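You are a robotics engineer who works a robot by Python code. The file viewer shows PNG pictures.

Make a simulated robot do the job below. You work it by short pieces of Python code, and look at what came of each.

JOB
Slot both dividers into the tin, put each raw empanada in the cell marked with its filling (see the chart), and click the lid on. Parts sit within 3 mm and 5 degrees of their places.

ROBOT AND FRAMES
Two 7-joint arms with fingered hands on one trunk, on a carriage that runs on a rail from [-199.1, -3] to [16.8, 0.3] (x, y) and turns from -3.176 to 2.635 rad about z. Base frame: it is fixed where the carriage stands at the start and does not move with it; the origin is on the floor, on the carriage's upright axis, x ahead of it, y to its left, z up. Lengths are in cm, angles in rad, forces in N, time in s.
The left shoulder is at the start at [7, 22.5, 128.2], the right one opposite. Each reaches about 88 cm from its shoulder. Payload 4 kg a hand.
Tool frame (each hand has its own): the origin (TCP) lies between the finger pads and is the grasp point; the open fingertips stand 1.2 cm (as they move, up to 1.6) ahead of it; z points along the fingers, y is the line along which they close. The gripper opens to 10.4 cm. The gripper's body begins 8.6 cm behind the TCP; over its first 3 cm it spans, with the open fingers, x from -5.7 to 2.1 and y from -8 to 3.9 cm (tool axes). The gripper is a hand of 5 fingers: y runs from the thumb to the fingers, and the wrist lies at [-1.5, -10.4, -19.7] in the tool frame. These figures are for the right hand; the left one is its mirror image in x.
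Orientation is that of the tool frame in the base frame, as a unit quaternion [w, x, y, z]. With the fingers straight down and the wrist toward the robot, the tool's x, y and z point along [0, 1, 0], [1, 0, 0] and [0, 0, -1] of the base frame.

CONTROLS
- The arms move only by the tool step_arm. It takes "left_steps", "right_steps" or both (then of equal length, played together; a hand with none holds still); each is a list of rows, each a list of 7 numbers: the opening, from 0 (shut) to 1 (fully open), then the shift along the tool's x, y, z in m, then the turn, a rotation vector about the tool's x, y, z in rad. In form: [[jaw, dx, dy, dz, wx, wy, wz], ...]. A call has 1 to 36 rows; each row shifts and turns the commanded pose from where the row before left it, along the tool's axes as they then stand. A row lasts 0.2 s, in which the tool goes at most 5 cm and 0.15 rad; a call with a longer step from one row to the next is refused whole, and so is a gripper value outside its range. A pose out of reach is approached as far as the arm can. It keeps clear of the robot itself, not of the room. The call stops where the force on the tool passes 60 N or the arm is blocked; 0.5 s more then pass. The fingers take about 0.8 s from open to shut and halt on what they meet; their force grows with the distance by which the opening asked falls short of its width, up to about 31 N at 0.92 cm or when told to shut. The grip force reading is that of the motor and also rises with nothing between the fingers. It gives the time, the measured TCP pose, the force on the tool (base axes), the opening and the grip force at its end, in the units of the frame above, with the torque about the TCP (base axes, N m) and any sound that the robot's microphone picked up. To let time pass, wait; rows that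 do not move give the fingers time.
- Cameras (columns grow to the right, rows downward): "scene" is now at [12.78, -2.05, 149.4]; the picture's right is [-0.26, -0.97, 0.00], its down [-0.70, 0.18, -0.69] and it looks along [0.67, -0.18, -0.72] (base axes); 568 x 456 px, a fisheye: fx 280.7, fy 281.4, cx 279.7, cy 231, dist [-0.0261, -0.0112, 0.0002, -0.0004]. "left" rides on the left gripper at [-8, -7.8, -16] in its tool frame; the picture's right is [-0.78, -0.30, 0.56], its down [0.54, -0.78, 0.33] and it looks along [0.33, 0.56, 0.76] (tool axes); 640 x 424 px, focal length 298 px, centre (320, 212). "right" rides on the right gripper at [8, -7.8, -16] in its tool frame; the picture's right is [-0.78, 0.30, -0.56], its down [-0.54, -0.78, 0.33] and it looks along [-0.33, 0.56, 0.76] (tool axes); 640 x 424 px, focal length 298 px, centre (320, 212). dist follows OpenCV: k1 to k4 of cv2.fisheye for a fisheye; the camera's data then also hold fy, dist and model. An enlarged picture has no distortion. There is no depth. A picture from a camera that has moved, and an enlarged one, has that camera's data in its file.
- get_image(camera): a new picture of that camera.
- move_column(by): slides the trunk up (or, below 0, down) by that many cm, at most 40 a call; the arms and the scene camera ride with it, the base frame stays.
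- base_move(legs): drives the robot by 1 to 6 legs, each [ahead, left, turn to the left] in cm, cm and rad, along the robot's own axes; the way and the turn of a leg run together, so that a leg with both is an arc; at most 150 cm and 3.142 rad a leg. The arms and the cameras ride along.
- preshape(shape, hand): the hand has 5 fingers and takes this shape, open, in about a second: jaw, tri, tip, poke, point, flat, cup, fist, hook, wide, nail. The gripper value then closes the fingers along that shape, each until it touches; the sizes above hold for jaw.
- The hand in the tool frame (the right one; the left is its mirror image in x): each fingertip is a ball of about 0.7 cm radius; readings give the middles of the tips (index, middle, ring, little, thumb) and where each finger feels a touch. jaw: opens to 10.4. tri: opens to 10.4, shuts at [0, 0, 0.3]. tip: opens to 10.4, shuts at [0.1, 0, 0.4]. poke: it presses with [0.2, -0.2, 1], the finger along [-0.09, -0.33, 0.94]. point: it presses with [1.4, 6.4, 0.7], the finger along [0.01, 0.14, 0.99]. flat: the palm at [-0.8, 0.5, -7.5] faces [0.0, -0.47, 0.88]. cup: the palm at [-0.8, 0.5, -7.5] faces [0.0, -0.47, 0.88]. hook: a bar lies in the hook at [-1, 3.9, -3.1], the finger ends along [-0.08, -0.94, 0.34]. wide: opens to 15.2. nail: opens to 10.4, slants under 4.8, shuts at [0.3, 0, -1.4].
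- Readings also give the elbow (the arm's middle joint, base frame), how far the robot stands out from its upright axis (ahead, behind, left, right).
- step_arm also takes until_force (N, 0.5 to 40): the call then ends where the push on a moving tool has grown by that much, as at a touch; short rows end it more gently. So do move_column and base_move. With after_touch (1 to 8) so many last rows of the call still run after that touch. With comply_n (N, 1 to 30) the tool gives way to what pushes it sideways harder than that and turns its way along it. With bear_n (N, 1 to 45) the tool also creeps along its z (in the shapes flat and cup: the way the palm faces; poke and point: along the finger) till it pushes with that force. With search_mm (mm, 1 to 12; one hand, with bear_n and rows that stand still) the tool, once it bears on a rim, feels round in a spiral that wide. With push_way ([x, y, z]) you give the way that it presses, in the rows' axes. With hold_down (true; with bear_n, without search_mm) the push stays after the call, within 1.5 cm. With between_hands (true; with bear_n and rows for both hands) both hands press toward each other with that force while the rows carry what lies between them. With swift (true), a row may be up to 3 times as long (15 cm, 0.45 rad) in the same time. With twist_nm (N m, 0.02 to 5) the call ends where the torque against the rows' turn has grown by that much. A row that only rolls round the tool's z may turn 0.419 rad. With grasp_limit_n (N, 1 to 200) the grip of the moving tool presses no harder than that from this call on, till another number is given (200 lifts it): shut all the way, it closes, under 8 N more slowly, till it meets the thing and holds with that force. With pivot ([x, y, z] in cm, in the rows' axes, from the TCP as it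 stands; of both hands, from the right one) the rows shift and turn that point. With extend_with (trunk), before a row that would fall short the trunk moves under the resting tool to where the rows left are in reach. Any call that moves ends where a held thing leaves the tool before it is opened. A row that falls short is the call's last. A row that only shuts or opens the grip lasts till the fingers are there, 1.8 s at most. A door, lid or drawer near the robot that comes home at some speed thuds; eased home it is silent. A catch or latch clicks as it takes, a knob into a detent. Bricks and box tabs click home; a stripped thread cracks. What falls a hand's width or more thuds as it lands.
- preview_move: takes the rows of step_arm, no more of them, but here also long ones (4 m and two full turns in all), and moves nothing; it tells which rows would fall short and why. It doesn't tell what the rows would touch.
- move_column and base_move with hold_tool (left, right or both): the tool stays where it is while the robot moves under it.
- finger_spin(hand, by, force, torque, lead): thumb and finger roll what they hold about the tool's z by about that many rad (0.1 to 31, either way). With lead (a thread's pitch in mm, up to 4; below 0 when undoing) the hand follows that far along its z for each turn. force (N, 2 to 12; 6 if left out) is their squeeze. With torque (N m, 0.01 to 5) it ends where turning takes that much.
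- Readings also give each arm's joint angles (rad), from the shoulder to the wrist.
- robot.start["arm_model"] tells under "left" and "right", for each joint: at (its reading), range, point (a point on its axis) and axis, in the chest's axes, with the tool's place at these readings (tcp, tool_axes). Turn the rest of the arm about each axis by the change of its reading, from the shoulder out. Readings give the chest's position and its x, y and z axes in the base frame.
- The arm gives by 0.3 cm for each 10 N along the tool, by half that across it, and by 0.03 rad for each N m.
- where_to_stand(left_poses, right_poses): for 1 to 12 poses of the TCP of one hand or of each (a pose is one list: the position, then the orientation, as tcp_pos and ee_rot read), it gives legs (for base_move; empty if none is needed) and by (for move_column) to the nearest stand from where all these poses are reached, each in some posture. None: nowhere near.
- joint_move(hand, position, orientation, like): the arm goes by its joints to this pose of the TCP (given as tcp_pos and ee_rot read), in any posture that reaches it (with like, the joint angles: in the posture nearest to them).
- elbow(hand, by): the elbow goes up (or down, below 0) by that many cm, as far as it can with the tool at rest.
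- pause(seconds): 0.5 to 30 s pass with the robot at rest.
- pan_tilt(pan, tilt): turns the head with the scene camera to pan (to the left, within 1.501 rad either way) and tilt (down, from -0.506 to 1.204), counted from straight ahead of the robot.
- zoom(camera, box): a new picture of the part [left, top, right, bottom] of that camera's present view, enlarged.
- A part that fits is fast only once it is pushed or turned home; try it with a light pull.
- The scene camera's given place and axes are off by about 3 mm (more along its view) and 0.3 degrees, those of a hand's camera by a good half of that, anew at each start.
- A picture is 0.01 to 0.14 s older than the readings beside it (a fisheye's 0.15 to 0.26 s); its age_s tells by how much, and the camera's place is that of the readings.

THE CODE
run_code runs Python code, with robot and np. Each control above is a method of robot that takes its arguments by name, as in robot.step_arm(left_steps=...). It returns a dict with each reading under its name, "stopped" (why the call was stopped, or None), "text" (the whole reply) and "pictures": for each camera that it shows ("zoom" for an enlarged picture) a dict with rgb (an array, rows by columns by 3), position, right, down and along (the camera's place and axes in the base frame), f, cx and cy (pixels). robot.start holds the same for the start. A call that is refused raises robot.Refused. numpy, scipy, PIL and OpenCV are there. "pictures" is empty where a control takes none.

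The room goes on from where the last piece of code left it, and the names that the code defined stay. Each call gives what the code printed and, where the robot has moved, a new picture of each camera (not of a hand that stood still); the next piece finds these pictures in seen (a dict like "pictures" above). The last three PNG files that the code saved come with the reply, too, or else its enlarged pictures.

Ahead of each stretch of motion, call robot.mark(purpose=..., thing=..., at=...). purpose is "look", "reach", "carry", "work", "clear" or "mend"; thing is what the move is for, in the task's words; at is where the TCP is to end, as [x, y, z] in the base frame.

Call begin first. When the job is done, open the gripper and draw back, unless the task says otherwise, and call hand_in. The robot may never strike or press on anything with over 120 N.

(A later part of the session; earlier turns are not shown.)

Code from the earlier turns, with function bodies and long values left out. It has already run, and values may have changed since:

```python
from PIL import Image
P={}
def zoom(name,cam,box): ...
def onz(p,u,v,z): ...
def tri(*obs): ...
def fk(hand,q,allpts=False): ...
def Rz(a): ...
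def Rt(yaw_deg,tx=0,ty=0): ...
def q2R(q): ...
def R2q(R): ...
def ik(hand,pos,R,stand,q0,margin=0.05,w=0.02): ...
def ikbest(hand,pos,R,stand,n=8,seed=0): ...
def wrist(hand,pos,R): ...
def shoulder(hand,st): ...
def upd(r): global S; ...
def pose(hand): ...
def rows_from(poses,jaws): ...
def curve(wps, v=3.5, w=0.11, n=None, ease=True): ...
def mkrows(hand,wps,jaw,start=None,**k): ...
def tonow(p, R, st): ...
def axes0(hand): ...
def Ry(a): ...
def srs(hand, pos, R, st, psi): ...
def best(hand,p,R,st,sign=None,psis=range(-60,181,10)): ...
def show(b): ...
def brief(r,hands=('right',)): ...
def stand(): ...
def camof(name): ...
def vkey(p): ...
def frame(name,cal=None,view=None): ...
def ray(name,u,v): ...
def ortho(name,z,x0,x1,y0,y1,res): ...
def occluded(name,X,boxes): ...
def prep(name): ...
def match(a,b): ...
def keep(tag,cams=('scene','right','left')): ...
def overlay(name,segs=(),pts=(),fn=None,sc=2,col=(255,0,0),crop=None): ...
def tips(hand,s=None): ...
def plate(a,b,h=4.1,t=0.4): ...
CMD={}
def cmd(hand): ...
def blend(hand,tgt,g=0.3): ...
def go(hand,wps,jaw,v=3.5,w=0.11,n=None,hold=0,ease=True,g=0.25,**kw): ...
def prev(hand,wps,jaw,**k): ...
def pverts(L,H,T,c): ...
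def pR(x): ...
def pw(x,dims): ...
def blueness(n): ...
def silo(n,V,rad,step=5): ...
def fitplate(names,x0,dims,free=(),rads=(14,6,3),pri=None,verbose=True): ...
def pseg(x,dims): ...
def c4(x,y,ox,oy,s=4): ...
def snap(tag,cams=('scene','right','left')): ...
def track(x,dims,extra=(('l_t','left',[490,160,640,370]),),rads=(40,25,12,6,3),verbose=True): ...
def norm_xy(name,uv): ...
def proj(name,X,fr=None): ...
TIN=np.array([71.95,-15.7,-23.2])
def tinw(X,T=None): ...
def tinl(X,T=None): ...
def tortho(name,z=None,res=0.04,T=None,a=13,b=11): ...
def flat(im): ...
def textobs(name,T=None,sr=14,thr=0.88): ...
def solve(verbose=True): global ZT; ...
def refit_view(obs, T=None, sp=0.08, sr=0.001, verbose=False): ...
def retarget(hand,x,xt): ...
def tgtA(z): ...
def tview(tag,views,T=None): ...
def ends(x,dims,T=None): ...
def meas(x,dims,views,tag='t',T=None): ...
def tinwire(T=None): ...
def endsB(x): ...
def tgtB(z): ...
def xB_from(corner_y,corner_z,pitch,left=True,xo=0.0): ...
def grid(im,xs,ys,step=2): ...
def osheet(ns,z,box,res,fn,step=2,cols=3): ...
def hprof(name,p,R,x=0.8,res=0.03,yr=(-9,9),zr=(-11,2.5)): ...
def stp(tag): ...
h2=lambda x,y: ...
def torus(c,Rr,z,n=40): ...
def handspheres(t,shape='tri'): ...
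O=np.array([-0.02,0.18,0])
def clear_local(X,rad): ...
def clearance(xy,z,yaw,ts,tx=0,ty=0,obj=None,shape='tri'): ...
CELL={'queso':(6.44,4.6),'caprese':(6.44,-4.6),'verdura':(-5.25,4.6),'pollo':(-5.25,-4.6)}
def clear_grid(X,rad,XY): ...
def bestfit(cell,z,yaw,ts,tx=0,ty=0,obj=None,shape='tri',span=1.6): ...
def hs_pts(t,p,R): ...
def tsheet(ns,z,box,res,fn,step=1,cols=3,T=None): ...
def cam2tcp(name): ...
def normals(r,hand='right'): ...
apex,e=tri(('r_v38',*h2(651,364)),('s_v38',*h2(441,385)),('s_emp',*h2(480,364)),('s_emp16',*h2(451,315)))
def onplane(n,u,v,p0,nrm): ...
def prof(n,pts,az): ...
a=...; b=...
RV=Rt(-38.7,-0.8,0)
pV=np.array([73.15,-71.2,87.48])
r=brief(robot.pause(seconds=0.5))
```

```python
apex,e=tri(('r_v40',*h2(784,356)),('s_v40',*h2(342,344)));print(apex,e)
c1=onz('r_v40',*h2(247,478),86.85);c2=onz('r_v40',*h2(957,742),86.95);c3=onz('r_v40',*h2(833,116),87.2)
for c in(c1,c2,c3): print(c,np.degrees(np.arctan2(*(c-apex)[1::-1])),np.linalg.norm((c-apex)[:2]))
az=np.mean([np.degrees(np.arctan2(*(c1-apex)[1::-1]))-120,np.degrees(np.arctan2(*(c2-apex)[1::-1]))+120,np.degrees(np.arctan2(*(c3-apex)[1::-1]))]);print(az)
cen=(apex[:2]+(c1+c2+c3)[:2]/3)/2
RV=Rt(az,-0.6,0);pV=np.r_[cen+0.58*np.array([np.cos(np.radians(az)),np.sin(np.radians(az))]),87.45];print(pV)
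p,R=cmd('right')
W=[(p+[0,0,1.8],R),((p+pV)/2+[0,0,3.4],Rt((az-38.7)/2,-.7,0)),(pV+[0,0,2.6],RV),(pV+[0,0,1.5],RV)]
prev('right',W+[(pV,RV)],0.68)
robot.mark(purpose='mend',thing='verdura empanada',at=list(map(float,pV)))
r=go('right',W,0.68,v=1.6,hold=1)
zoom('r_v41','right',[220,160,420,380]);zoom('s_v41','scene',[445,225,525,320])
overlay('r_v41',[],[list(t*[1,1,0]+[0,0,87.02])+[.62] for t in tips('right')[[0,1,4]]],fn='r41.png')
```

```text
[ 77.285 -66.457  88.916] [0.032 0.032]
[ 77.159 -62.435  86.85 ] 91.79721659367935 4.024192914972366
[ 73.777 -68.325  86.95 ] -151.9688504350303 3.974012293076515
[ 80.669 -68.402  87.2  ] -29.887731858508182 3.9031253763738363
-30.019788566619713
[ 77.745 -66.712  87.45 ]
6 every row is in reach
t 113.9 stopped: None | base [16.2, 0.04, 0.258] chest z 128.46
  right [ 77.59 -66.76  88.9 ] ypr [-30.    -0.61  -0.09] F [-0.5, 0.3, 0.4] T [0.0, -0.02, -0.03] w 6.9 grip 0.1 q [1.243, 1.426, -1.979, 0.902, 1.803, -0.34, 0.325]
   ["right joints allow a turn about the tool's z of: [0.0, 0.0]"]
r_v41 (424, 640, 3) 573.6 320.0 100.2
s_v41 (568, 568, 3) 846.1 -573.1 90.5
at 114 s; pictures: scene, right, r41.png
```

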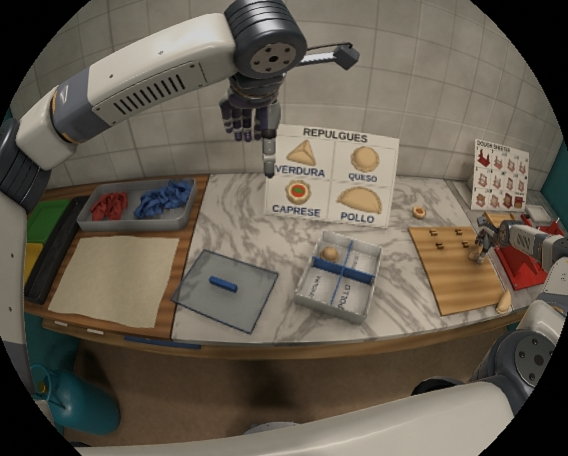

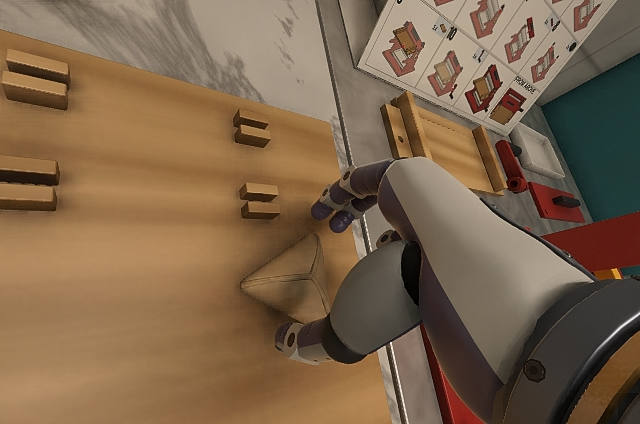

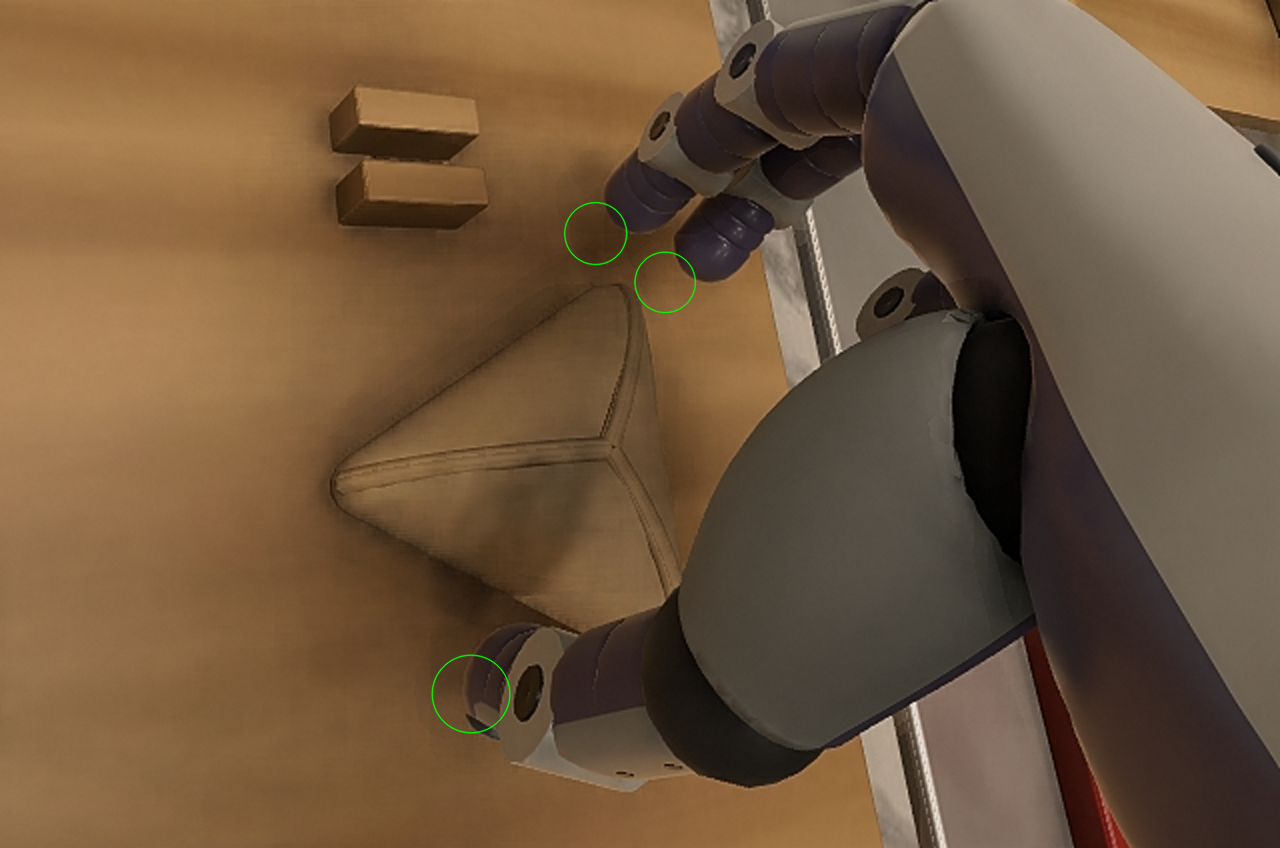

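```python
pc,Rc=cam2tcp('r_v41');c3n=onz('r_v41',*h2(618,288),87.15);ap=onz('r_v41',*h2(613,448),89.0)
print(pc,Rc.T@(c3n-pc),Rc.T@(ap-pc))
dx=np.clip((Rc.T@(c3n-pc))[0]*0.6+(Rc.T@(ap-pc))[0]*0.4,-.3,.3)
p,R=cmd('right');pv2=np.r_[(p+dx*R[:,0])[:2],87.42]
r=go('right',[(pv2,RV)],0.68,n=3,until_force=3)
r=brief(robot.step_arm(right_steps=[[0,0,0,0,0,0,0]]*2,grasp_limit_n=5));normals(r)
zoom('r_v42','right',[220,160,420,380])
p,R=cmd('right')
robot.mark(purpose='carry',thing='verdura empanada',at=list(map(float,tinw((-5.2,4.8,87))[0])))
r=go('right',[(p+[0,0,0.7],R)],0,n=2,hold=3);normals(r)
zoom('r_v43','right',[220,160,420,380])
Image.fromarray(np.clip(np.hstack([P['r_v42']['rgb'][:,100:500],P['r_v43']['rgb'][:,100:500]])*1.4,0,255).astype(np.uint8)).resize((1600,848)).save('v43.png')
```

```text
[ 77.745 -66.608  88.938] [-0.099  3.358  1.829] [-0.167 -0.488 -0.067]
t 114.8 stopped: None | base [16.2, 0.04, 0.258] chest z 128.46
  right [ 77.66 -66.78  87.33] ypr [-30.    -0.61  -0.09] F [-0.8, -0.2, 0.5] T [0.01, -0.02, -0.01] w 6.9 grip 0.1 q [1.175, 1.391, -1.965, 0.855, 1.902, -0.307, 0.258]
   ["right joints allow a turn about the tool's z of: [0.0, 0.0]"]
t 116.4 stopped: None | base [16.2, 0.04, 0.258] chest z 128.46
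  right [ 77.59 -66.76  87.53] ypr [-30.    -0.71  -0.15] F [-0.2, -0.1, 0.4] T [0.02, -0.02, -0.01] w 4.92 grip 5.3 q [1.176, 1.393, -1.965, 0.855, 1.899, -0.307, 0.26]
   ["right joints allow a turn about the tool's z of: [0.0, 0.0]", 'left_mean force: [0.19, -0.08, -0.05]', 'right_mean force: [0.07, -0.04, 0.17]', 'right_touch: [[0.53, 2.83, 0.47], [-0.39, 2.98, 0.44], -, -, [0.05, -2.83, 0.43]]']
    i tip [0.9, 3.11, 0.46] touch [0.53, 2.83, 0.47] down-angle 1
    m tip [-0.95, 3.28, 0.42] touch [-0.39, 2.98, 0.44] down-angle 2
    t tip [0.05, -3.4, 0.29] touch [0.05, -2.83, 0.43] down-angle 14
r_v42 (424, 640, 3) 573.6 320.0 100.2
t 117.5 stopped: None | base [16.2, 0.04, 0.258] chest z 128.46
  right [ 77.65 -66.85  88.08] ypr [-30.    -0.61  -0.09] F [0.2, -0.4, 0.2] T [-0.01, 0.01, 0.03] w 4.87 grip 5.6 q [1.197, 1.407, -1.962, 0.871, 1.869, -0.323, 0.272]
   ["right joints allow a turn about the tool's z of: [0.0, 0.0]", 'left_mean force: [0.08, 0.08, -0.11]', 'right_mean force: [-0.12, -0.17, -0.1]', 'right_touch: [[0.54, 2.86, 0.54], [-0.45, 3.02, 0.57], -, -, [-0.14, -2.74, 0.42]]']
    i tip [0.9, 3.11, 0.46] touch [0.54, 2.86, 0.54] down-angle 10
    m tip [-0.86, 3.15, 0.36] touch [-0.45, 3.02, 0.57] down-angle 26
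    t tip [0.05, -3.4, 0.29] touch [-0.14, -2.74, 0.42] down-angle 11
r_v43 (424, 640, 3) 573.6 320.0 100.2
at 118 s; pictures: scene, right, v43.png
```

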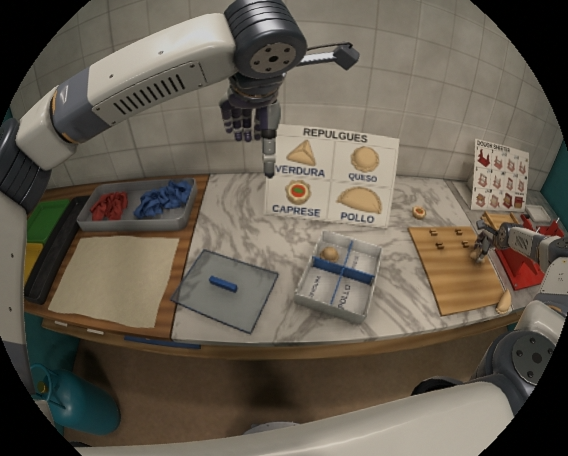

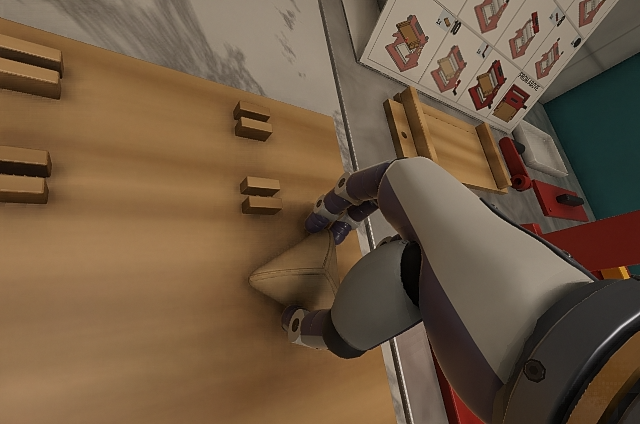

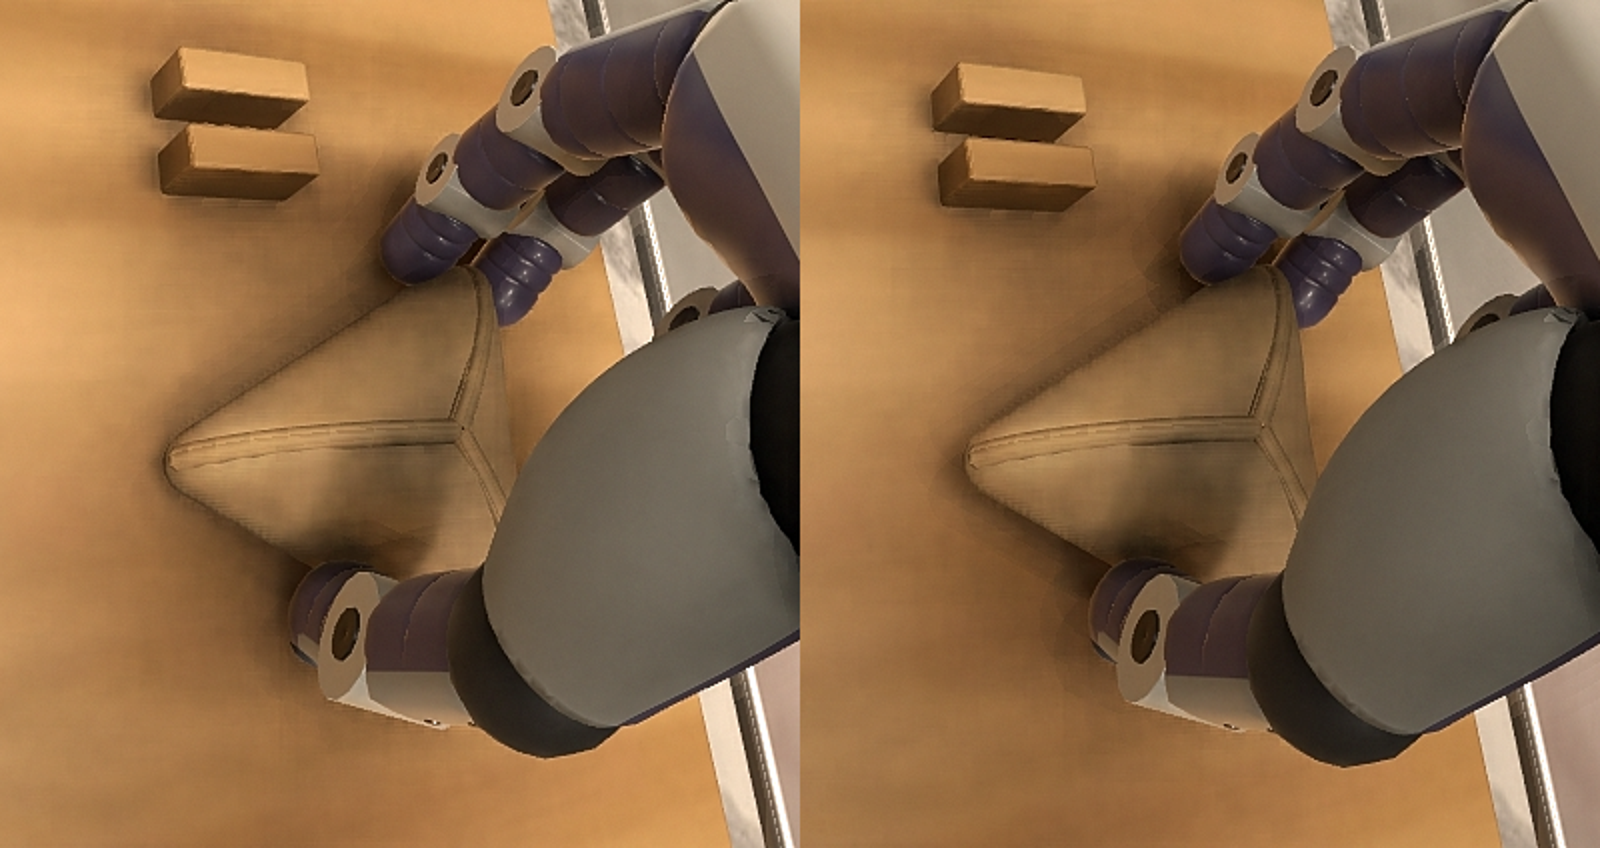

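```python
vo=np.array([(x,y,z) for z in (1.0,0.0) for x,y in [(0,3.45),(3.5,-2.6),(-3.5,-2.6),(1.9,0.5),(-1.9,.5),(0,-2.75),(3.6,-2.2),(-3.6,-2.2)]])
fits=[(y,)+bestfit('verdura',86.9,y,(3.25,3.75),tx=-.6,obj=vo) for y in (-35,-30,-25,-20,-15,-10,-5,0,5,10,15,20,25,30)]
for f in fits: print(f[0],round(f[1],2),f[2])
```

```text
-35 0.04 [-6.717  5.133]
-30 0.18 [-6.383  5.333]
-25 0.35 [-5.983  5.467]
-20 0.5 [-5.717  5.667]
-15 0.53 [-5.583  5.8  ]
-10 0.43 [-5.583  4.4  ]
-5 0.3 [-5.65   4.067]
0 0.27 [-5.65   4.133]
5 0.21 [-5.65   4.267]
10 0.25 [-5.717  4.4  ]
15 0.29 [-5.717  3.533]
20 0.37 [-5.717  4.8  ]
25 0.38 [-5.85   4.867]
30 0.26 [-6.05   3.667]
at 118 s; pictures: none, as the robot has not moved
```

```python
ys_=np.arange(3.8,6.1,0.2);print([(round(y,1),round(max(clearance((x,y),86.9,-17,(3.25,3.75),tx=-.6,obj=vo) for x in np.arange(-6,-5.2,.05)),2)) for y in ys_])
cl,xy=max((clearance((x,5.0),86.9,-17,(3.25,3.75),tx=-.6,obj=vo),(x,5.0)) for x in np.arange(-6,-5.2,.05));print(cl,xy)
pv=tinw(np.r_[xy,0]+O)[0];Rv=Rt(-17+TIN[2],-0.6,0)
p,R=cmd('right')
W=[(p+[-0.3,1.0,1.5],R),((74.5,-50,91),Rt(-32,-.6)),((70.5,-32,93),Rt(-35,-.6)),(pv+[0,-2.5,92.9],Rv),(pv+[0,0,92.2],Rv)]
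prev('right',W+[(pv+[0,0,86.6],Rv)],0)
r=go('right',W,0,v=2.8,w=0.1,hold=1);normals(r)
ns=tview('44',(('r_c','right',[60,100,450,424]),('s_a','scene',[288,226,388,326])))
pc,Rc=cam2tcp('r_c44');print('local tcp by camera',tinl(pc)-O,'by reading',tinl(pose('right')[0])-O,'wanted',xy)
overlay('s_a44',fn='s44.png')
```

```text
[(np.float64(3.8), np.float64(-0.09)), (np.float64(4.0), np.float64(0.01)), (np.float64(4.2), np.float64(0.15)), (np.float64(4.4), np.float64(0.3)), (np.float64(4.6), np.float64(0.26)), (np.float64(4.8), np.float64(0.06)), (np.float64(5.0), np.float64(0.0)), (np.float64(5.2), np.float64(0.0)), (np.float64(5.4), np.float64(0.18)), (np.float64(5.6), np.float64(0.38)), (np.float64(5.8), np.float64(0.58)), (np.float64(6.0), np.float64(0.43))]
0.0 (np.float64(-5.250000000000003), 5.0)
21 every row is in reach
t 122.7 stopped: None | base [16.2, 0.04, 0.258] chest z 128.28
  right [68.87 -8.8  92.1 ] ypr [-40.31  -0.87  -0.03] F [-0.1, 0.4, -1.4] T [0.0, 0.02, 0.01] w 4.89 grip 4.5 q [1.408, 0.712, -1.916, 2.009, 0.789, -1.702, 2.389]
   ["right joints allow a turn about the tool's z of: [0.873, -1.745]", 'right_touch: [[0.5, 2.66, 0.44], [-0.42, 2.92, 0.34], -, -, [0.01, -2.78, 0.35]]']
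    i tip [0.83, 2.98, 0.4] touch [0.5, 2.66, 0.44] down-angle 5
    m tip [-0.86, 3.15, 0.36] touch [-0.42, 2.92, 0.34] down-angle -2
    t tip [0.05, -3.4, 0.29] touch [0.01, -2.78, 0.35] down-angle 6
r_c44 {'r_c44': 3} [-0.023  0.1    0.065] [-0.015 -0.003 -0.002] 0.49
s_a44 {'s_a44': 9} [-0.002  0.009  0.055] [0.005 0.003 0.013] 0.28
local tcp by camera [[-5.412  5.136 92.16 ]] by reading [[-5.529  4.949 92.1  ]] wanted (np.float64(-5.250000000000003), 5.0)
at 123 s; pictures: scene, right, s44.png
```

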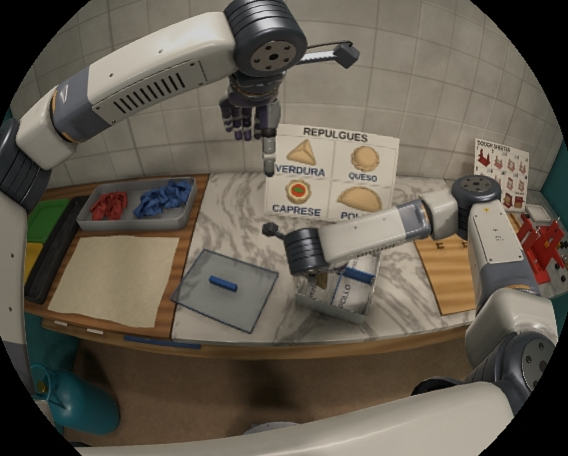

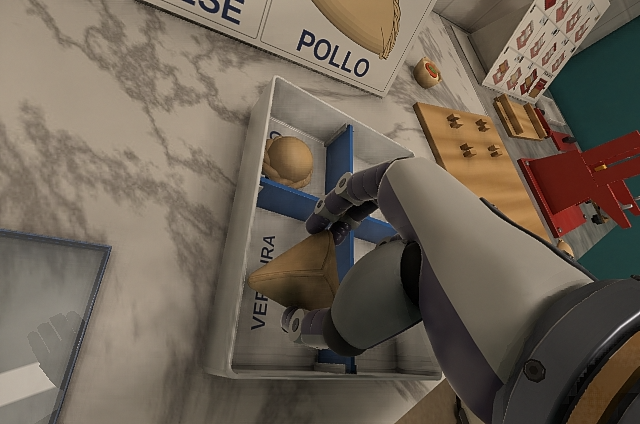

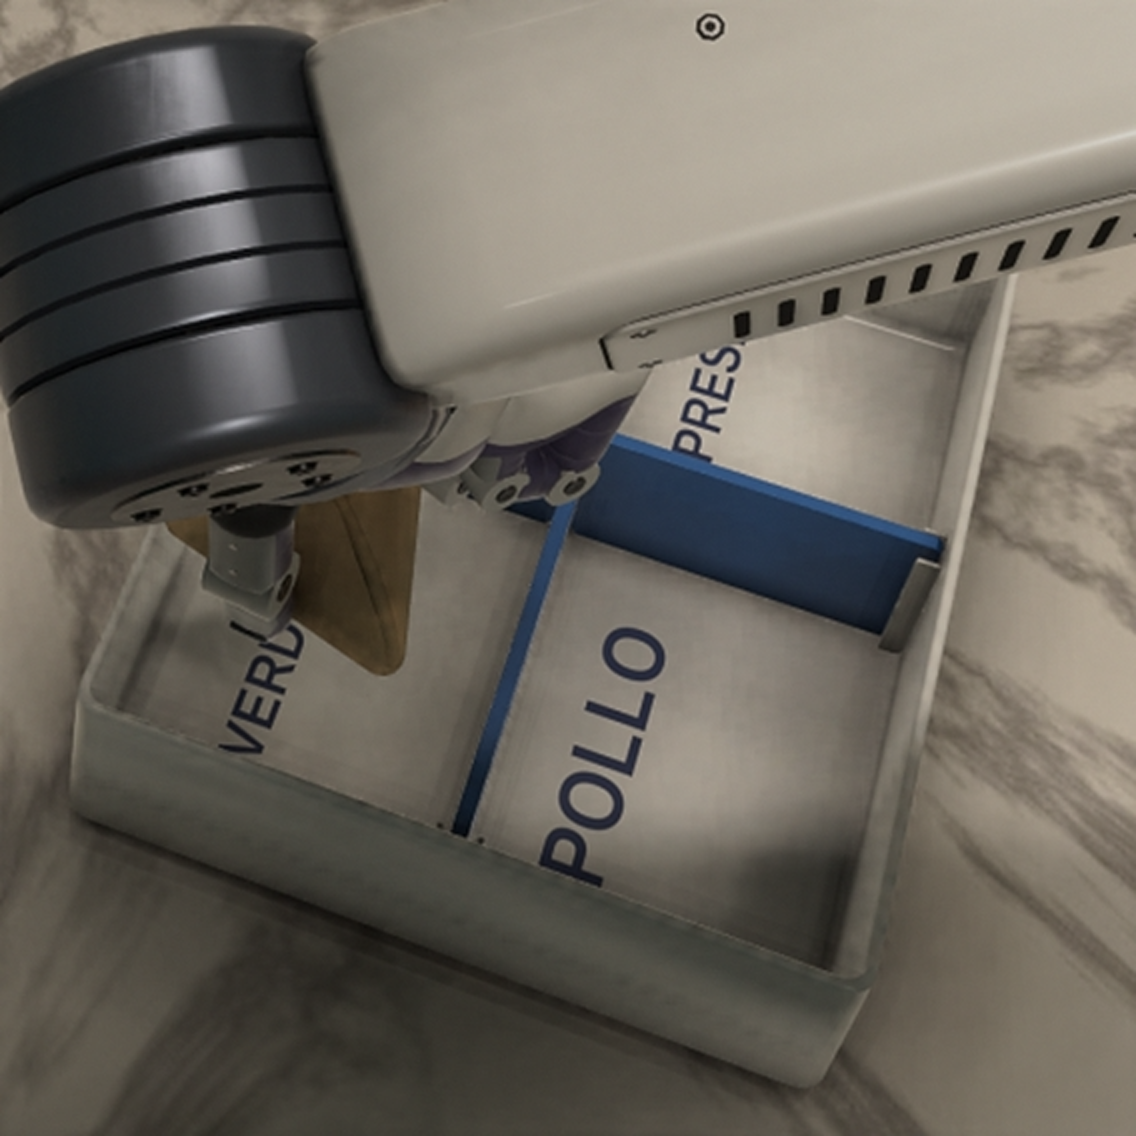

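```python
CB={'queso':(1.41,11.47,.22,8.97),'caprese':(1.41,11.47,-8.97,-.22),'verdura':(-11.47,.97,.22,8.97),'pollo':(-11.47,.97,-8.97,-.22)}
def bestfit(cell,z,yaw,ts,tx=0,ty=0,obj=None,shape='tri',span=1.6):
    R=Rt(yaw,tx,ty);s=np.concatenate([handspheres(t,shape) for t in ts]);X=s[:,:3]@R.T+[0,0,z];c=np.array(CELL[cell]);b=CB[cell]
    for sp,n in ((span,13),(span/6,9)):
        g=np.linspace(-sp,sp,n);XY=c+np.array([(a,b_) for a in g for b_ in g]);v=clear_grid(X,s[:,3],XY)
        if obj is not None:
            o=(obj@R.T)[:,:2];lo=XY+o.min(0);hi=XY+o.max(0)
            v=np.minimum(v,np.min([lo[:,0]-b[0],b[1]-hi[:,0],lo[:,1]-b[2],b[3]-hi[:,1]],0))
        c=XY[v.argmax()]
    return v.max(),c
zoom('r_v44','right',[220,160,420,380]);overlay('r_v44',[np.array([(0,3.45,.5),(3.5,-2.6,.5),(-3.5,-2.6,.5),(0,3.45,.5)])@Rc.T+pc],fn='r44.png')
for y in (-20,-15,-12,-10,-7,-5,0,5,10): print(y,*bestfit('verdura',86.9,y,(3.1,3.6),tx=-.6,obj=vo))
```

```text
r_v44 (424, 640, 3) 573.6 320.0 100.2
-20 0.30464756913397795 [-5.983  4.467]
-15 0.3974538959290791 [-5.783  4.467]
-12 0.4645856419749027 [-5.65   4.467]
-10 0.4831401044941589 [-5.583  4.467]
-7 0.4052066495464882 [-5.583  4.267]
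-5 0.3733662162646776 [-5.65  4.2 ]
0 0.3360927648487916 [-5.65  4.2 ]
5 0.2892210676820097 [-5.65   4.333]
10 0.3174123384045777 [-5.717  4.467]
at 123 s; pictures: r44.png
```

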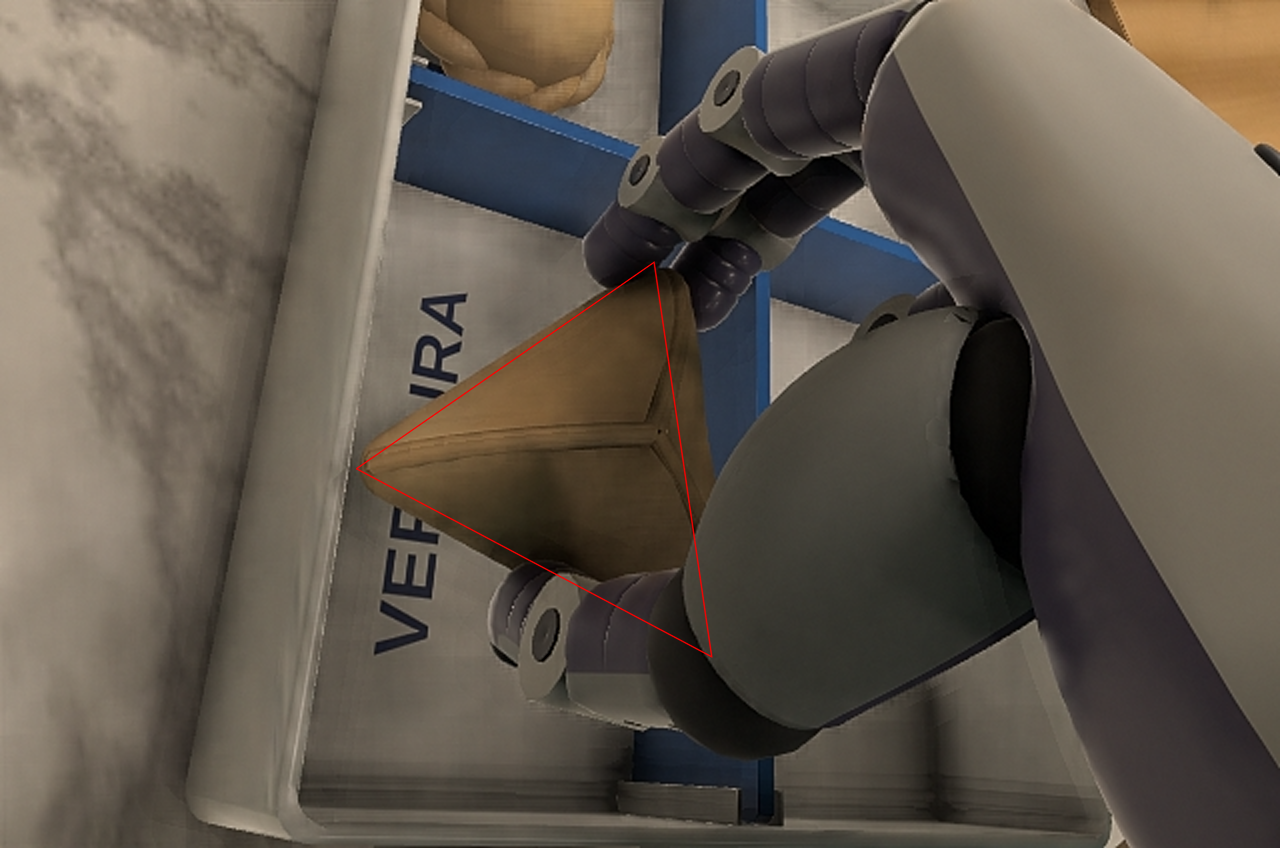

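```python
CMD['right']=(tinw(np.array([-5.42,5.06,92.15])+O)[0],cmd('right')[1])
pv=tinw(np.r_[-5.6,4.47,0]+O)[0];Rv=Rt(-11+TIN[2],-0.6,0)
r=go('right',[(pv+[0,0,91.75],Rv),(pv+[0,0,90.5],Rv),(pv+[0,0,87.8],Rv)],0,v=1.0,w=0.06,g=0,until_force=3)
if not r['stopped']:
    r=go('right',[(pv+[0,0,86.5],Rv)],0,n=5,ease=False,hold=1,g=0,until_force=2.5)
normals(r)
zoom('r_v45','right',[150,130,450,400])
```

```text
t 125.3 stopped: None | base [16.2, 0.04, 0.258] chest z 128.32
  right [68.73 -9.25 87.94] ypr [-34.2   -0.87  -0.07] F [-0.7, 0.7, -0.1] T [0.03, -0.01, -0.02] w 4.85 grip 5.4 q [1.346, 0.719, -1.984, 1.977, 0.658, -1.587, 2.349]
   ["right joints allow a turn about the tool's z of: [1.047, -1.571]", 'right_touch: [[0.57, 2.78, 0.48], [-0.45, 2.98, 0.48], -, -, [0.01, -2.69, 0.37]]']
t 127.1 stopped: stopped in row 6 (right hand): the force on the tool changed by as much as was asked; the commanded pose now lies on the row's line, as far along as the tool got | base [16.2, 0.04, 0.258] chest z 128.32
  right [68.73 -9.3  86.8 ] ypr [-34.2   -0.87  -0.07] F [1.0, -0.4, 1.3] T [-0.01, 0.0, 0.02] w 4.93 grip 4.9 q [1.323, 0.71, -1.988, 1.957, 0.639, -1.576, 2.354]
   ["right joints allow a turn about the tool's z of: [1.047, -1.571]", "stopped in row 6 (right hand): the force on the tool changed by as much as was asked; the commanded pose now lies on the row's line, as far along as the tool got", 'right_touch: [[0.56, 2.79, 0.41], [-0.5, 2.98, 0.35], -, -, [-0.04, -2.73, 0.46]]']
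    i tip [0.9, 3.02, 0.43] touch [0.56, 2.79, 0.41] down-angle -3
    m tip [-0.86, 3.15, 0.36] touch [-0.5, 2.98, 0.35] down-angle -1
    t tip [0.05, -3.4, 0.29] touch [-0.04, -2.73, 0.46] down-angle 14
r_v45 (424, 640, 3) 467.4 351.4 128.8
at 127 s; pictures: scene, right, 376_zoom.png
```

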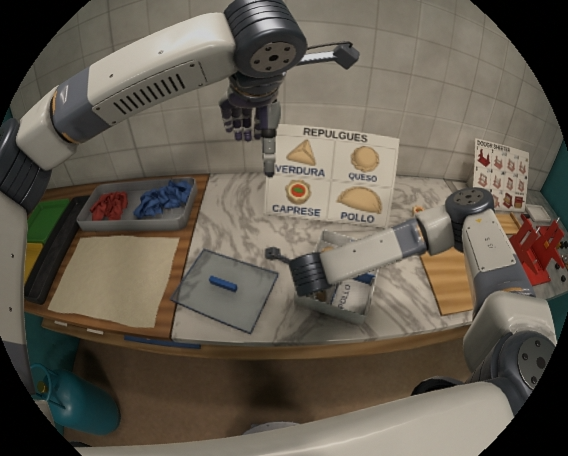

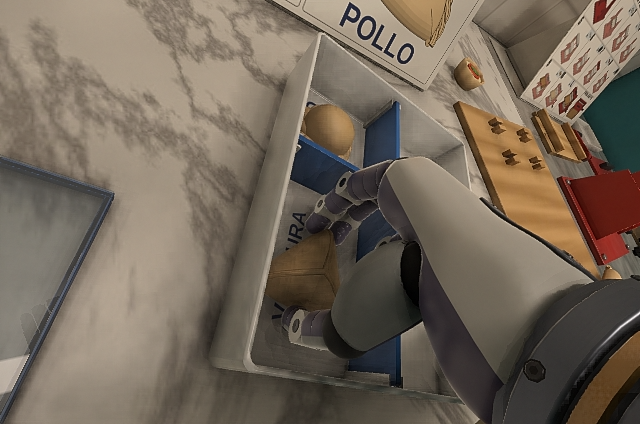

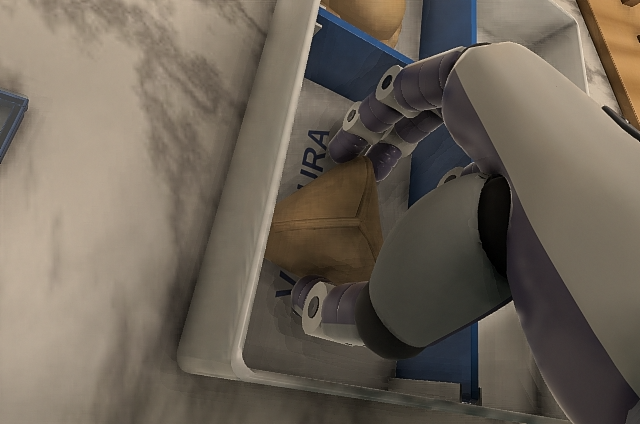

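```python
t1,e1=tri(('s_emp',*h2(657,826)),('s_emp16',*h2(555,665)),('s_v38',*h2(553,759)),('r_emp',327,301));print(t1,e1)
t2,e2=tri(('s_emp',*h2(770,601)),('s_emp16',*h2(655,527)),('s_v38',*h2(662,611)));print(t2,e2)
d=(t2-t1);azp=np.degrees(np.arctan2(d[1],d[0]))+90;print(np.linalg.norm(d),azp)
RP=Rt(azp);pP=(t1+t2)/2-1.7*RP[:,1];pP[2]=87.3;print(pP)
for z in (94,87):print(show(best('right',np.r_[pP[:2],z],RP,stand(),-1)))
p,R=pose('right');CMD['right']=None
W=[(p+[0,0,5.2],R),(p+[-0.5,-2.5,8.5],Rt(-32)),((63,-42,98),Rt(0)),(pP+[0.2,2.5,9.5],Rt(azp-2)),(pP+[0,0,6.7],RP)]
rows=[[0.56,0,0,0,0,0,0]]+mkrows('right',W,0.56,v=3.0,w=0.12)
for i in range(6,len(rows)): rows[i][0]=min(0.75,0.56+0.03*(i-5))
print(len(rows),robot.preview_move(right_steps=rows+[[.75,0,0,0.072,0,0,0]])['text'].split('\n')[0])
```

```text
[ 56.7   -66.763  85.877] [0.044 0.036 0.024 0.023]
[ 61.955 -73.294  88.207] [0.001 0.009 0.007]
8.700125397226268 38.823913370944396
[ 58.003 -71.094  87.3  ]
m0.52 psi100 [-0.57  1.25  0.71  0.55  1.99 -1.46 -1.7 ] e[ 34. -52. 120.]
none
27 right hand would fall short: row 28 (row 28: joint 1, 3 at its end (1 is at the shoulder); short by 2.5 cm and 0.0 rad; the last pose is in reach with the trunk moved by -5.0 cm; with extend_with the robot looks for a place from which the rows are in reach)
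at 127 s; pictures: scene
```

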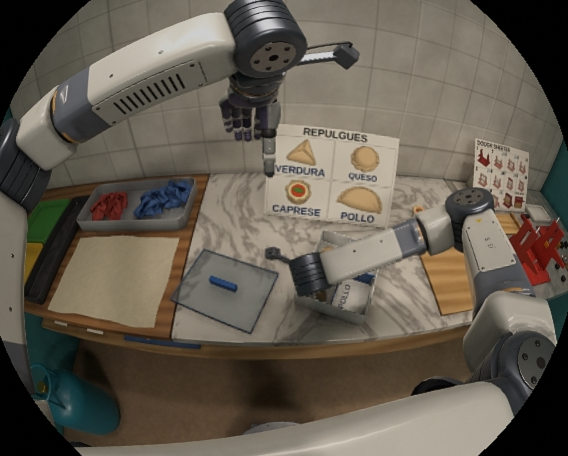

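```python
for zc in (118,114,110):
    st=(16.27,.25,.258,zc)
    print(zc)
    for nm,p_,R_ in [('pollo',(58,-71,87),Rt(38,-8,-10)),('pollo flat',(58,-71,87),Rt(38)),('pollo put',(65.4,-17.7,88.5),Rt(67)),('cap',(98.5,-49.9,86.7),Rt(-30,-13)),('cap10',(98.5,-49.9,86.7),Rt(-30,-9)),('cap put',(76.3,-21.7,87.3),Rt(-55,-13)),('cap over',(76.3,-21.7,94),Rt(-55,-13))]:
        print('  ',nm,show(best('right',p_,R_,st,-1)),round(np.linalg.norm(wrist('right',p_,R_)-shoulder('right',st)),1))
```

```text
118
   pollo m0.57 psi0 [-0.19  1.77 -1.37  0.85 -2.3  -1.24 -2.4 ] e[ 39. -52. 123.] 61.8
   pollo flat m0.49 psi110 [-0.63  1.23  0.94  0.65  1.83 -1.52 -1.6 ] e[ 32. -52. 109.] 63.8
   pollo put m0.41 psi50 [-0.63  2.06  0.04  2.1   2.23 -0.24 -0.78] e[ 47. -46. 130.] 36.2
   cap m0.71 psi70 [ 1.39  0.99 -1.82  0.74  1.04 -0.56  1.03] e[ 55. -41. 114.] 63.0
   cap10 m0.60 psi70 [ 1.4   0.95 -1.83  0.64  1.25 -0.59  0.82] e[ 56. -40. 114.] 63.9
   cap put m0.28 psi70 [ 1.65  0.86 -2.11  1.91  0.82 -1.73  2.39] e[ 58. -38. 119.] 41.4
   cap over m0.23 psi70 [ 1.84  0.89 -2.14  1.98  0.94 -1.78  2.32] e[ 57. -39. 123.] 39.6
114
   pollo m0.57 psi-10 [-0.38  1.88 -1.36  0.91 -2.14 -1.33 -2.43] e[ 41. -51. 122.] 61.1
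   pollo flat m0.55 psi90 [ 1.99  1.84 -2.01  0.71  2.18 -1.45 -1.59] e[ 31. -53. 110.] 63.2
   pollo put m0.38 psi50 [-0.46  2.1  -0.04  2.14  2.36 -0.3  -0.83] e[ 45. -46. 128.] 35.4
   cap m0.78 psi80 [ 1.39  1.05 -1.64  0.82  0.97 -0.67  0.94] e[ 54. -43. 111.] 62.2
   cap10 m0.68 psi80 [ 1.42  1.   -1.66  0.72  1.13 -0.7   0.79] e[ 55. -41. 111.] 63.2
   cap put m0.25 psi70 [ 1.76  0.88 -2.13  1.96  0.89 -1.76  2.35] e[ 57. -38. 117.] 40.2
   cap over m0.21 psi70 [ 1.95  0.9  -2.15  2.    1.01 -1.8   2.27] e[ 56. -39. 121.] 39.1
110
   pollo m0.61 psi-10 [-0.31  1.96 -1.43  0.94 -2.15 -1.36 -2.39] e[ 40. -50. 120.] 60.6
   pollo flat m0.52 psi90 [ 1.76  1.84 -1.77  0.75  2.2  -1.49 -1.54] e[ 31. -54. 108.] 62.9
   pollo put m0.36 psi50 [-0.31  2.15 -0.09  2.15  2.48 -0.38 -0.87] e[ 43. -45. 127.] 34.9
   cap m0.83 psi80 [ 1.52  1.07 -1.73  0.86  1.02 -0.73  0.91] e[ 53. -43. 109.] 61.6
   cap10 m0.73 psi80 [ 1.54  1.03 -1.73  0.76  1.17 -0.76  0.77] e[ 54. -42. 109.] 62.7
   cap put m0.22 psi70 [ 1.88  0.89 -2.14  1.99  0.96 -1.78  2.31] e[ 56. -39. 116.] 39.4
   cap over m0.23 psi60 [-0.92  2.34  0.77  2.    1.18 -1.69  2.28] e[ 54. -37. 124.] 39.0
at 127 s; pictures: none, as the robot has not moved
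```

```python
RP=Rt(38,-4,-10);pP=np.array([58.0,-71.0,87.3]);hov=pP-6.5*RP[:,2]
W=[(p+[0,0,5.2],R),(p+[-0.5,-2.5,9],Rt(-32)),((63,-42,103),Rt(0,-2,-5)),(hov+[0,0,12],RP)]
rows=[[0.56,0,0,0,0,0,0]]+mkrows('right',W,0.56,v=3.2,w=0.12)
for i in range(6,len(rows)): rows[i][0]=min(0.75,0.56+0.03*(i-5))
tx_=robot.preview_move(right_steps=rows+[[.75,0,0,0.07,0,0,0]])['text'].split('\n')[0];print(len(rows),tx_,np.round(rows[1:5],3))
if 'every' in tx_:
    robot.mark(purpose='clear',thing='verdura empanada',at=list(map(float,p+[0,0,6])))
    r=brief(robot.step_arm(right_steps=rows[:4]))
    robot.mark(purpose='reach',thing='pollo empanada',at=list(map(float,pP)))
    r=brief(robot.step_arm(right_steps=rows[4:]))
    zoom('r_p46','right',[130,230,370,424]);tview('46',(('s_a','scene',[288,226,388,326]),));overlay('s_a46',fn='s46.png');overlay('r_p46',fn='r46.png')
```

```text
26 every row is in reach [[ 0.56  -0.     0.    -0.011  0.     0.     0.   ]
 [ 0.56  -0.     0.    -0.023  0.     0.     0.   ]
 [ 0.56  -0.003  0.002 -0.03   0.004  0.    -0.01 ]
 [ 0.56  -0.017  0.007 -0.024  0.009  0.001 -0.024]]
t 129.1 stopped: None | base [16.2, 0.04, 0.258] chest z 128.45
  right [68.79 -9.65 92.91] ypr [-33.54  -0.82   0.08] F [-0.3, -0.7, -0.1] T [0.02, 0.01, -0.01] w 5.75 grip 0.0 q [1.428, 0.775, -1.932, 2.077, 0.73, -1.653, 2.297]
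   ["right joints allow a turn about the tool's z of: [0.873, -1.571]"]
t 134.0 stopped: None | base [16.2, 0.04, 0.258] chest z 128.14
  right [ 57.05 -70.4  105.56] ypr [38.15 -4.06 -9.9 ] F [-0.1, 0.2, 0.1] T [0.0, 0.01, 0.0] w 7.58 grip 0.1 q [1.826, 2.042, -1.721, 1.035, 2.131, -1.33, -1.541]
   ["right joints allow a turn about the tool's z of: [1.047, -1.571]"]
r_p46 (424, 640, 3) 650.5 473.0 -39.3
s_a46 {'s_a46': 9} [ 0.026 -0.029  0.065] [-0.004  0.002  0.018] 0.29
at 134 s; pictures: scene, right, s46.png, r46.png
```

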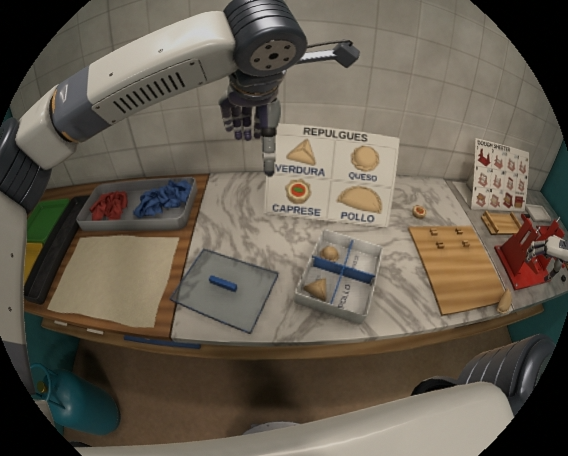

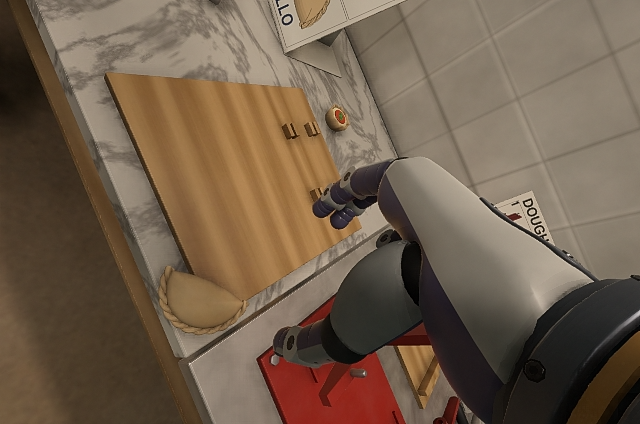

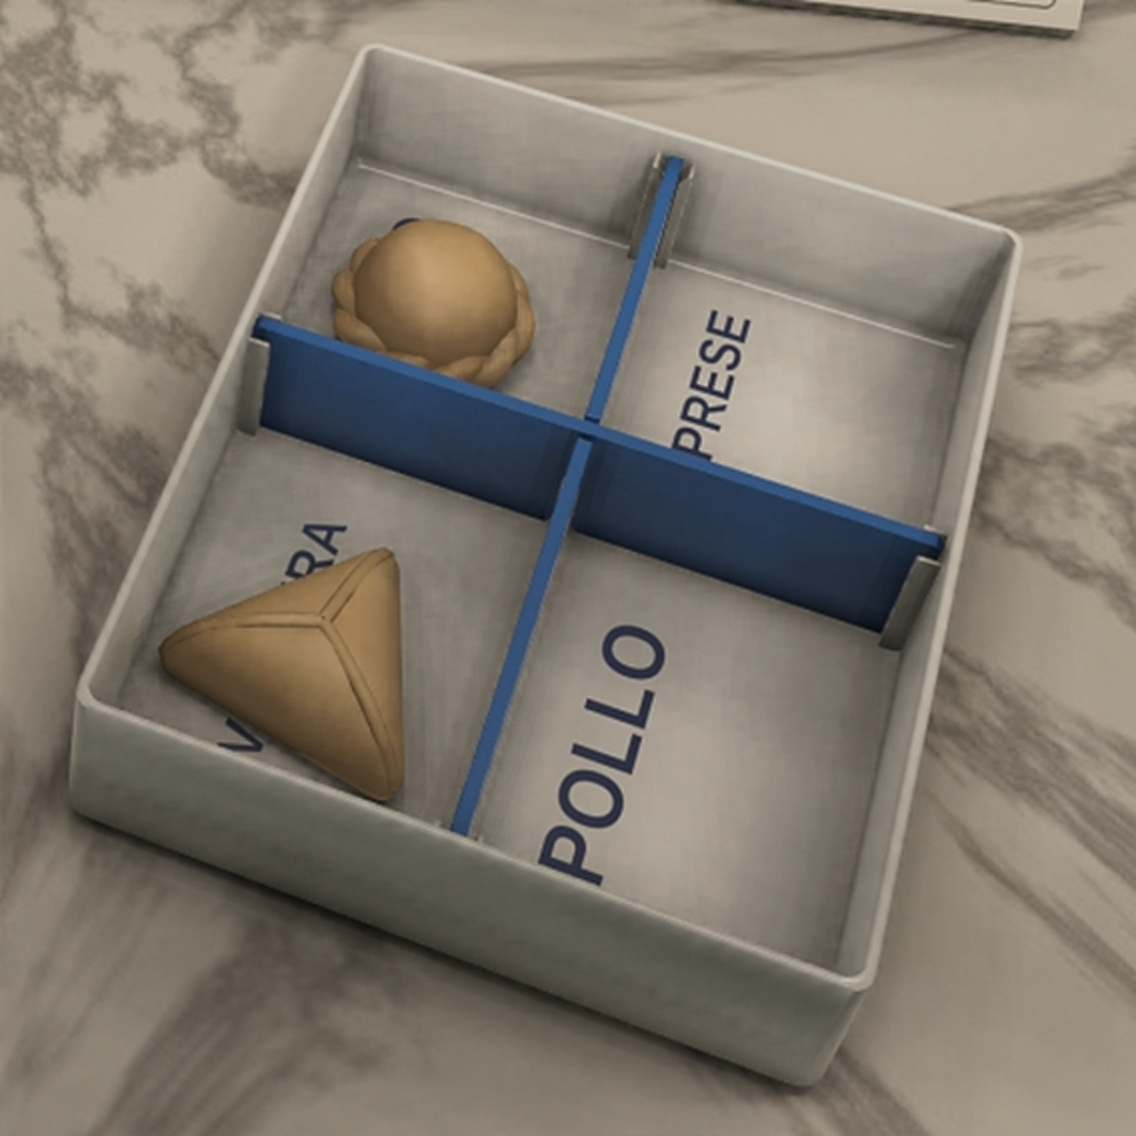

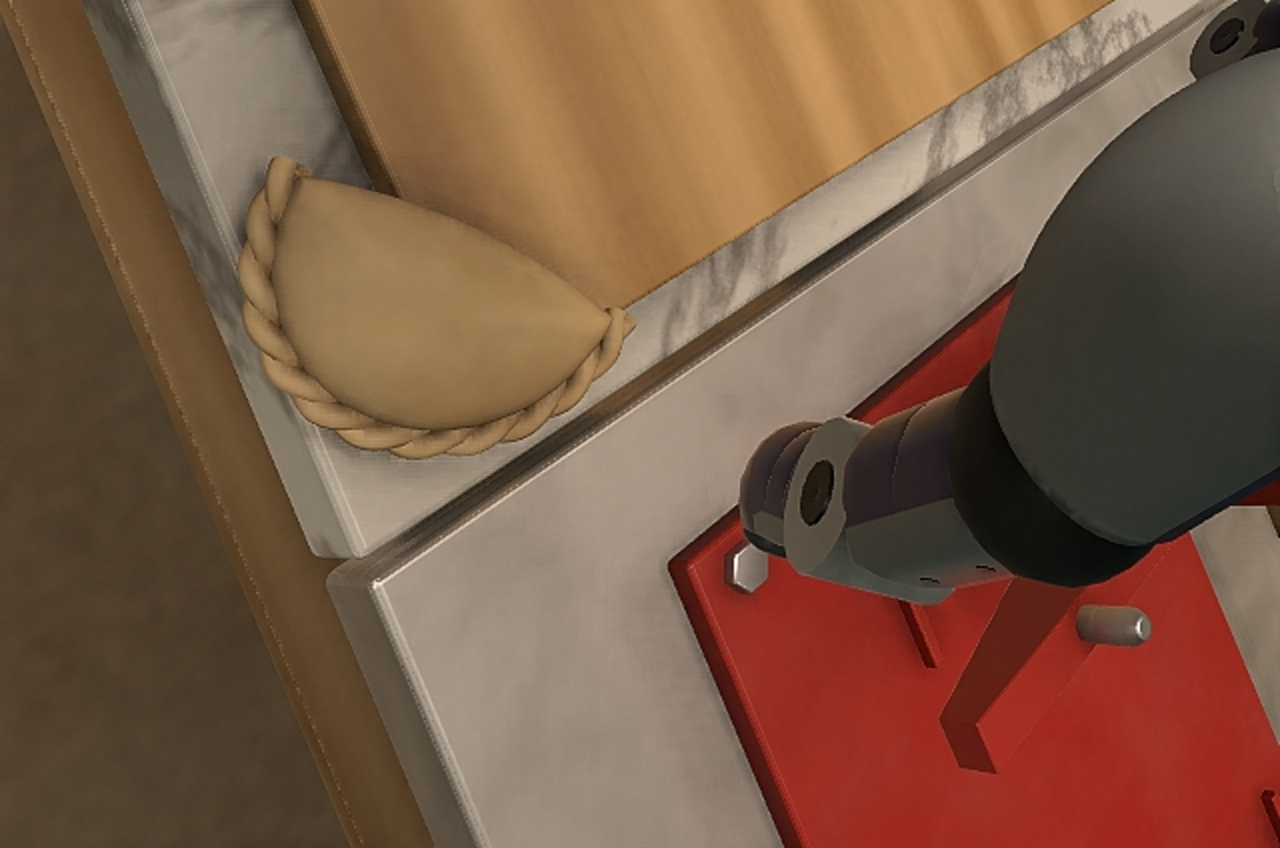

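```python
zoom('r_p46b','right',[150,255,256,345]);zoom('s_p46','scene',[470,270,535,335])
r=brief(robot.move_column(by=-12),('right','left'))
r=upd(robot.pause(seconds=0.5))
CMD['right']=blend('right',(hov,RP),0.6)
snap('47',('scene','right','left'))
u=proj('scene47',[59,-70.5,87])[0];print(u)
zoom('s_p47','scene',[int(u[0])-35,int(u[1])-35,min(568,int(u[0])+35),int(u[1])+35])
u=proj('right47',[58.5,-70.5,87])[0];zoom('r_p47','right',[int(u[0])-90,int(u[1])-80,int(u[0])+90,min(424,int(u[1])+80)])
overlay('r_p47',fn='r47.png');overlay('s_p47',fn='s47.png');overlay('r_p46b',fn='r46b.png')
```

```text
r_p46b (424, 640, 3) 1402.2 871.2 -202.6
s_p46 (568, 568, 3) 827.6 -686.9 -41.4
t 136.1 stopped: None | base [16.2, 0.04, 0.258] chest z 116.4
  right [ 57.09 -70.5   93.56] ypr [ 38.05  -4.11 -10.  ] F [-0.5, 0.3, 0.2] T [0.01, 0.04, -0.01] w 7.58 grip 0.1 q [1.862, 2.046, -1.731, 1.037, 2.101, -1.337, -1.532]
  left [ 68.27   4.18 114.78] ypr [14.86 -0.07 -0.09] F [0.0, -0.2, 0.1] T [0.02, -0.01, 0.01] w 10.36 grip 0.1 q [1.899, 0.08, -1.388, 1.595, 1.255, -1.728, 1.461]
[522.766 277.586]
s_p47 (568, 568, 3) 665.9 -623.8 93.6
r_p47 (424, 640, 3) 788.7 452.5 42.4
at 137 s; pictures: scene, right, left, r47.png, s47.png, r46b.png
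```

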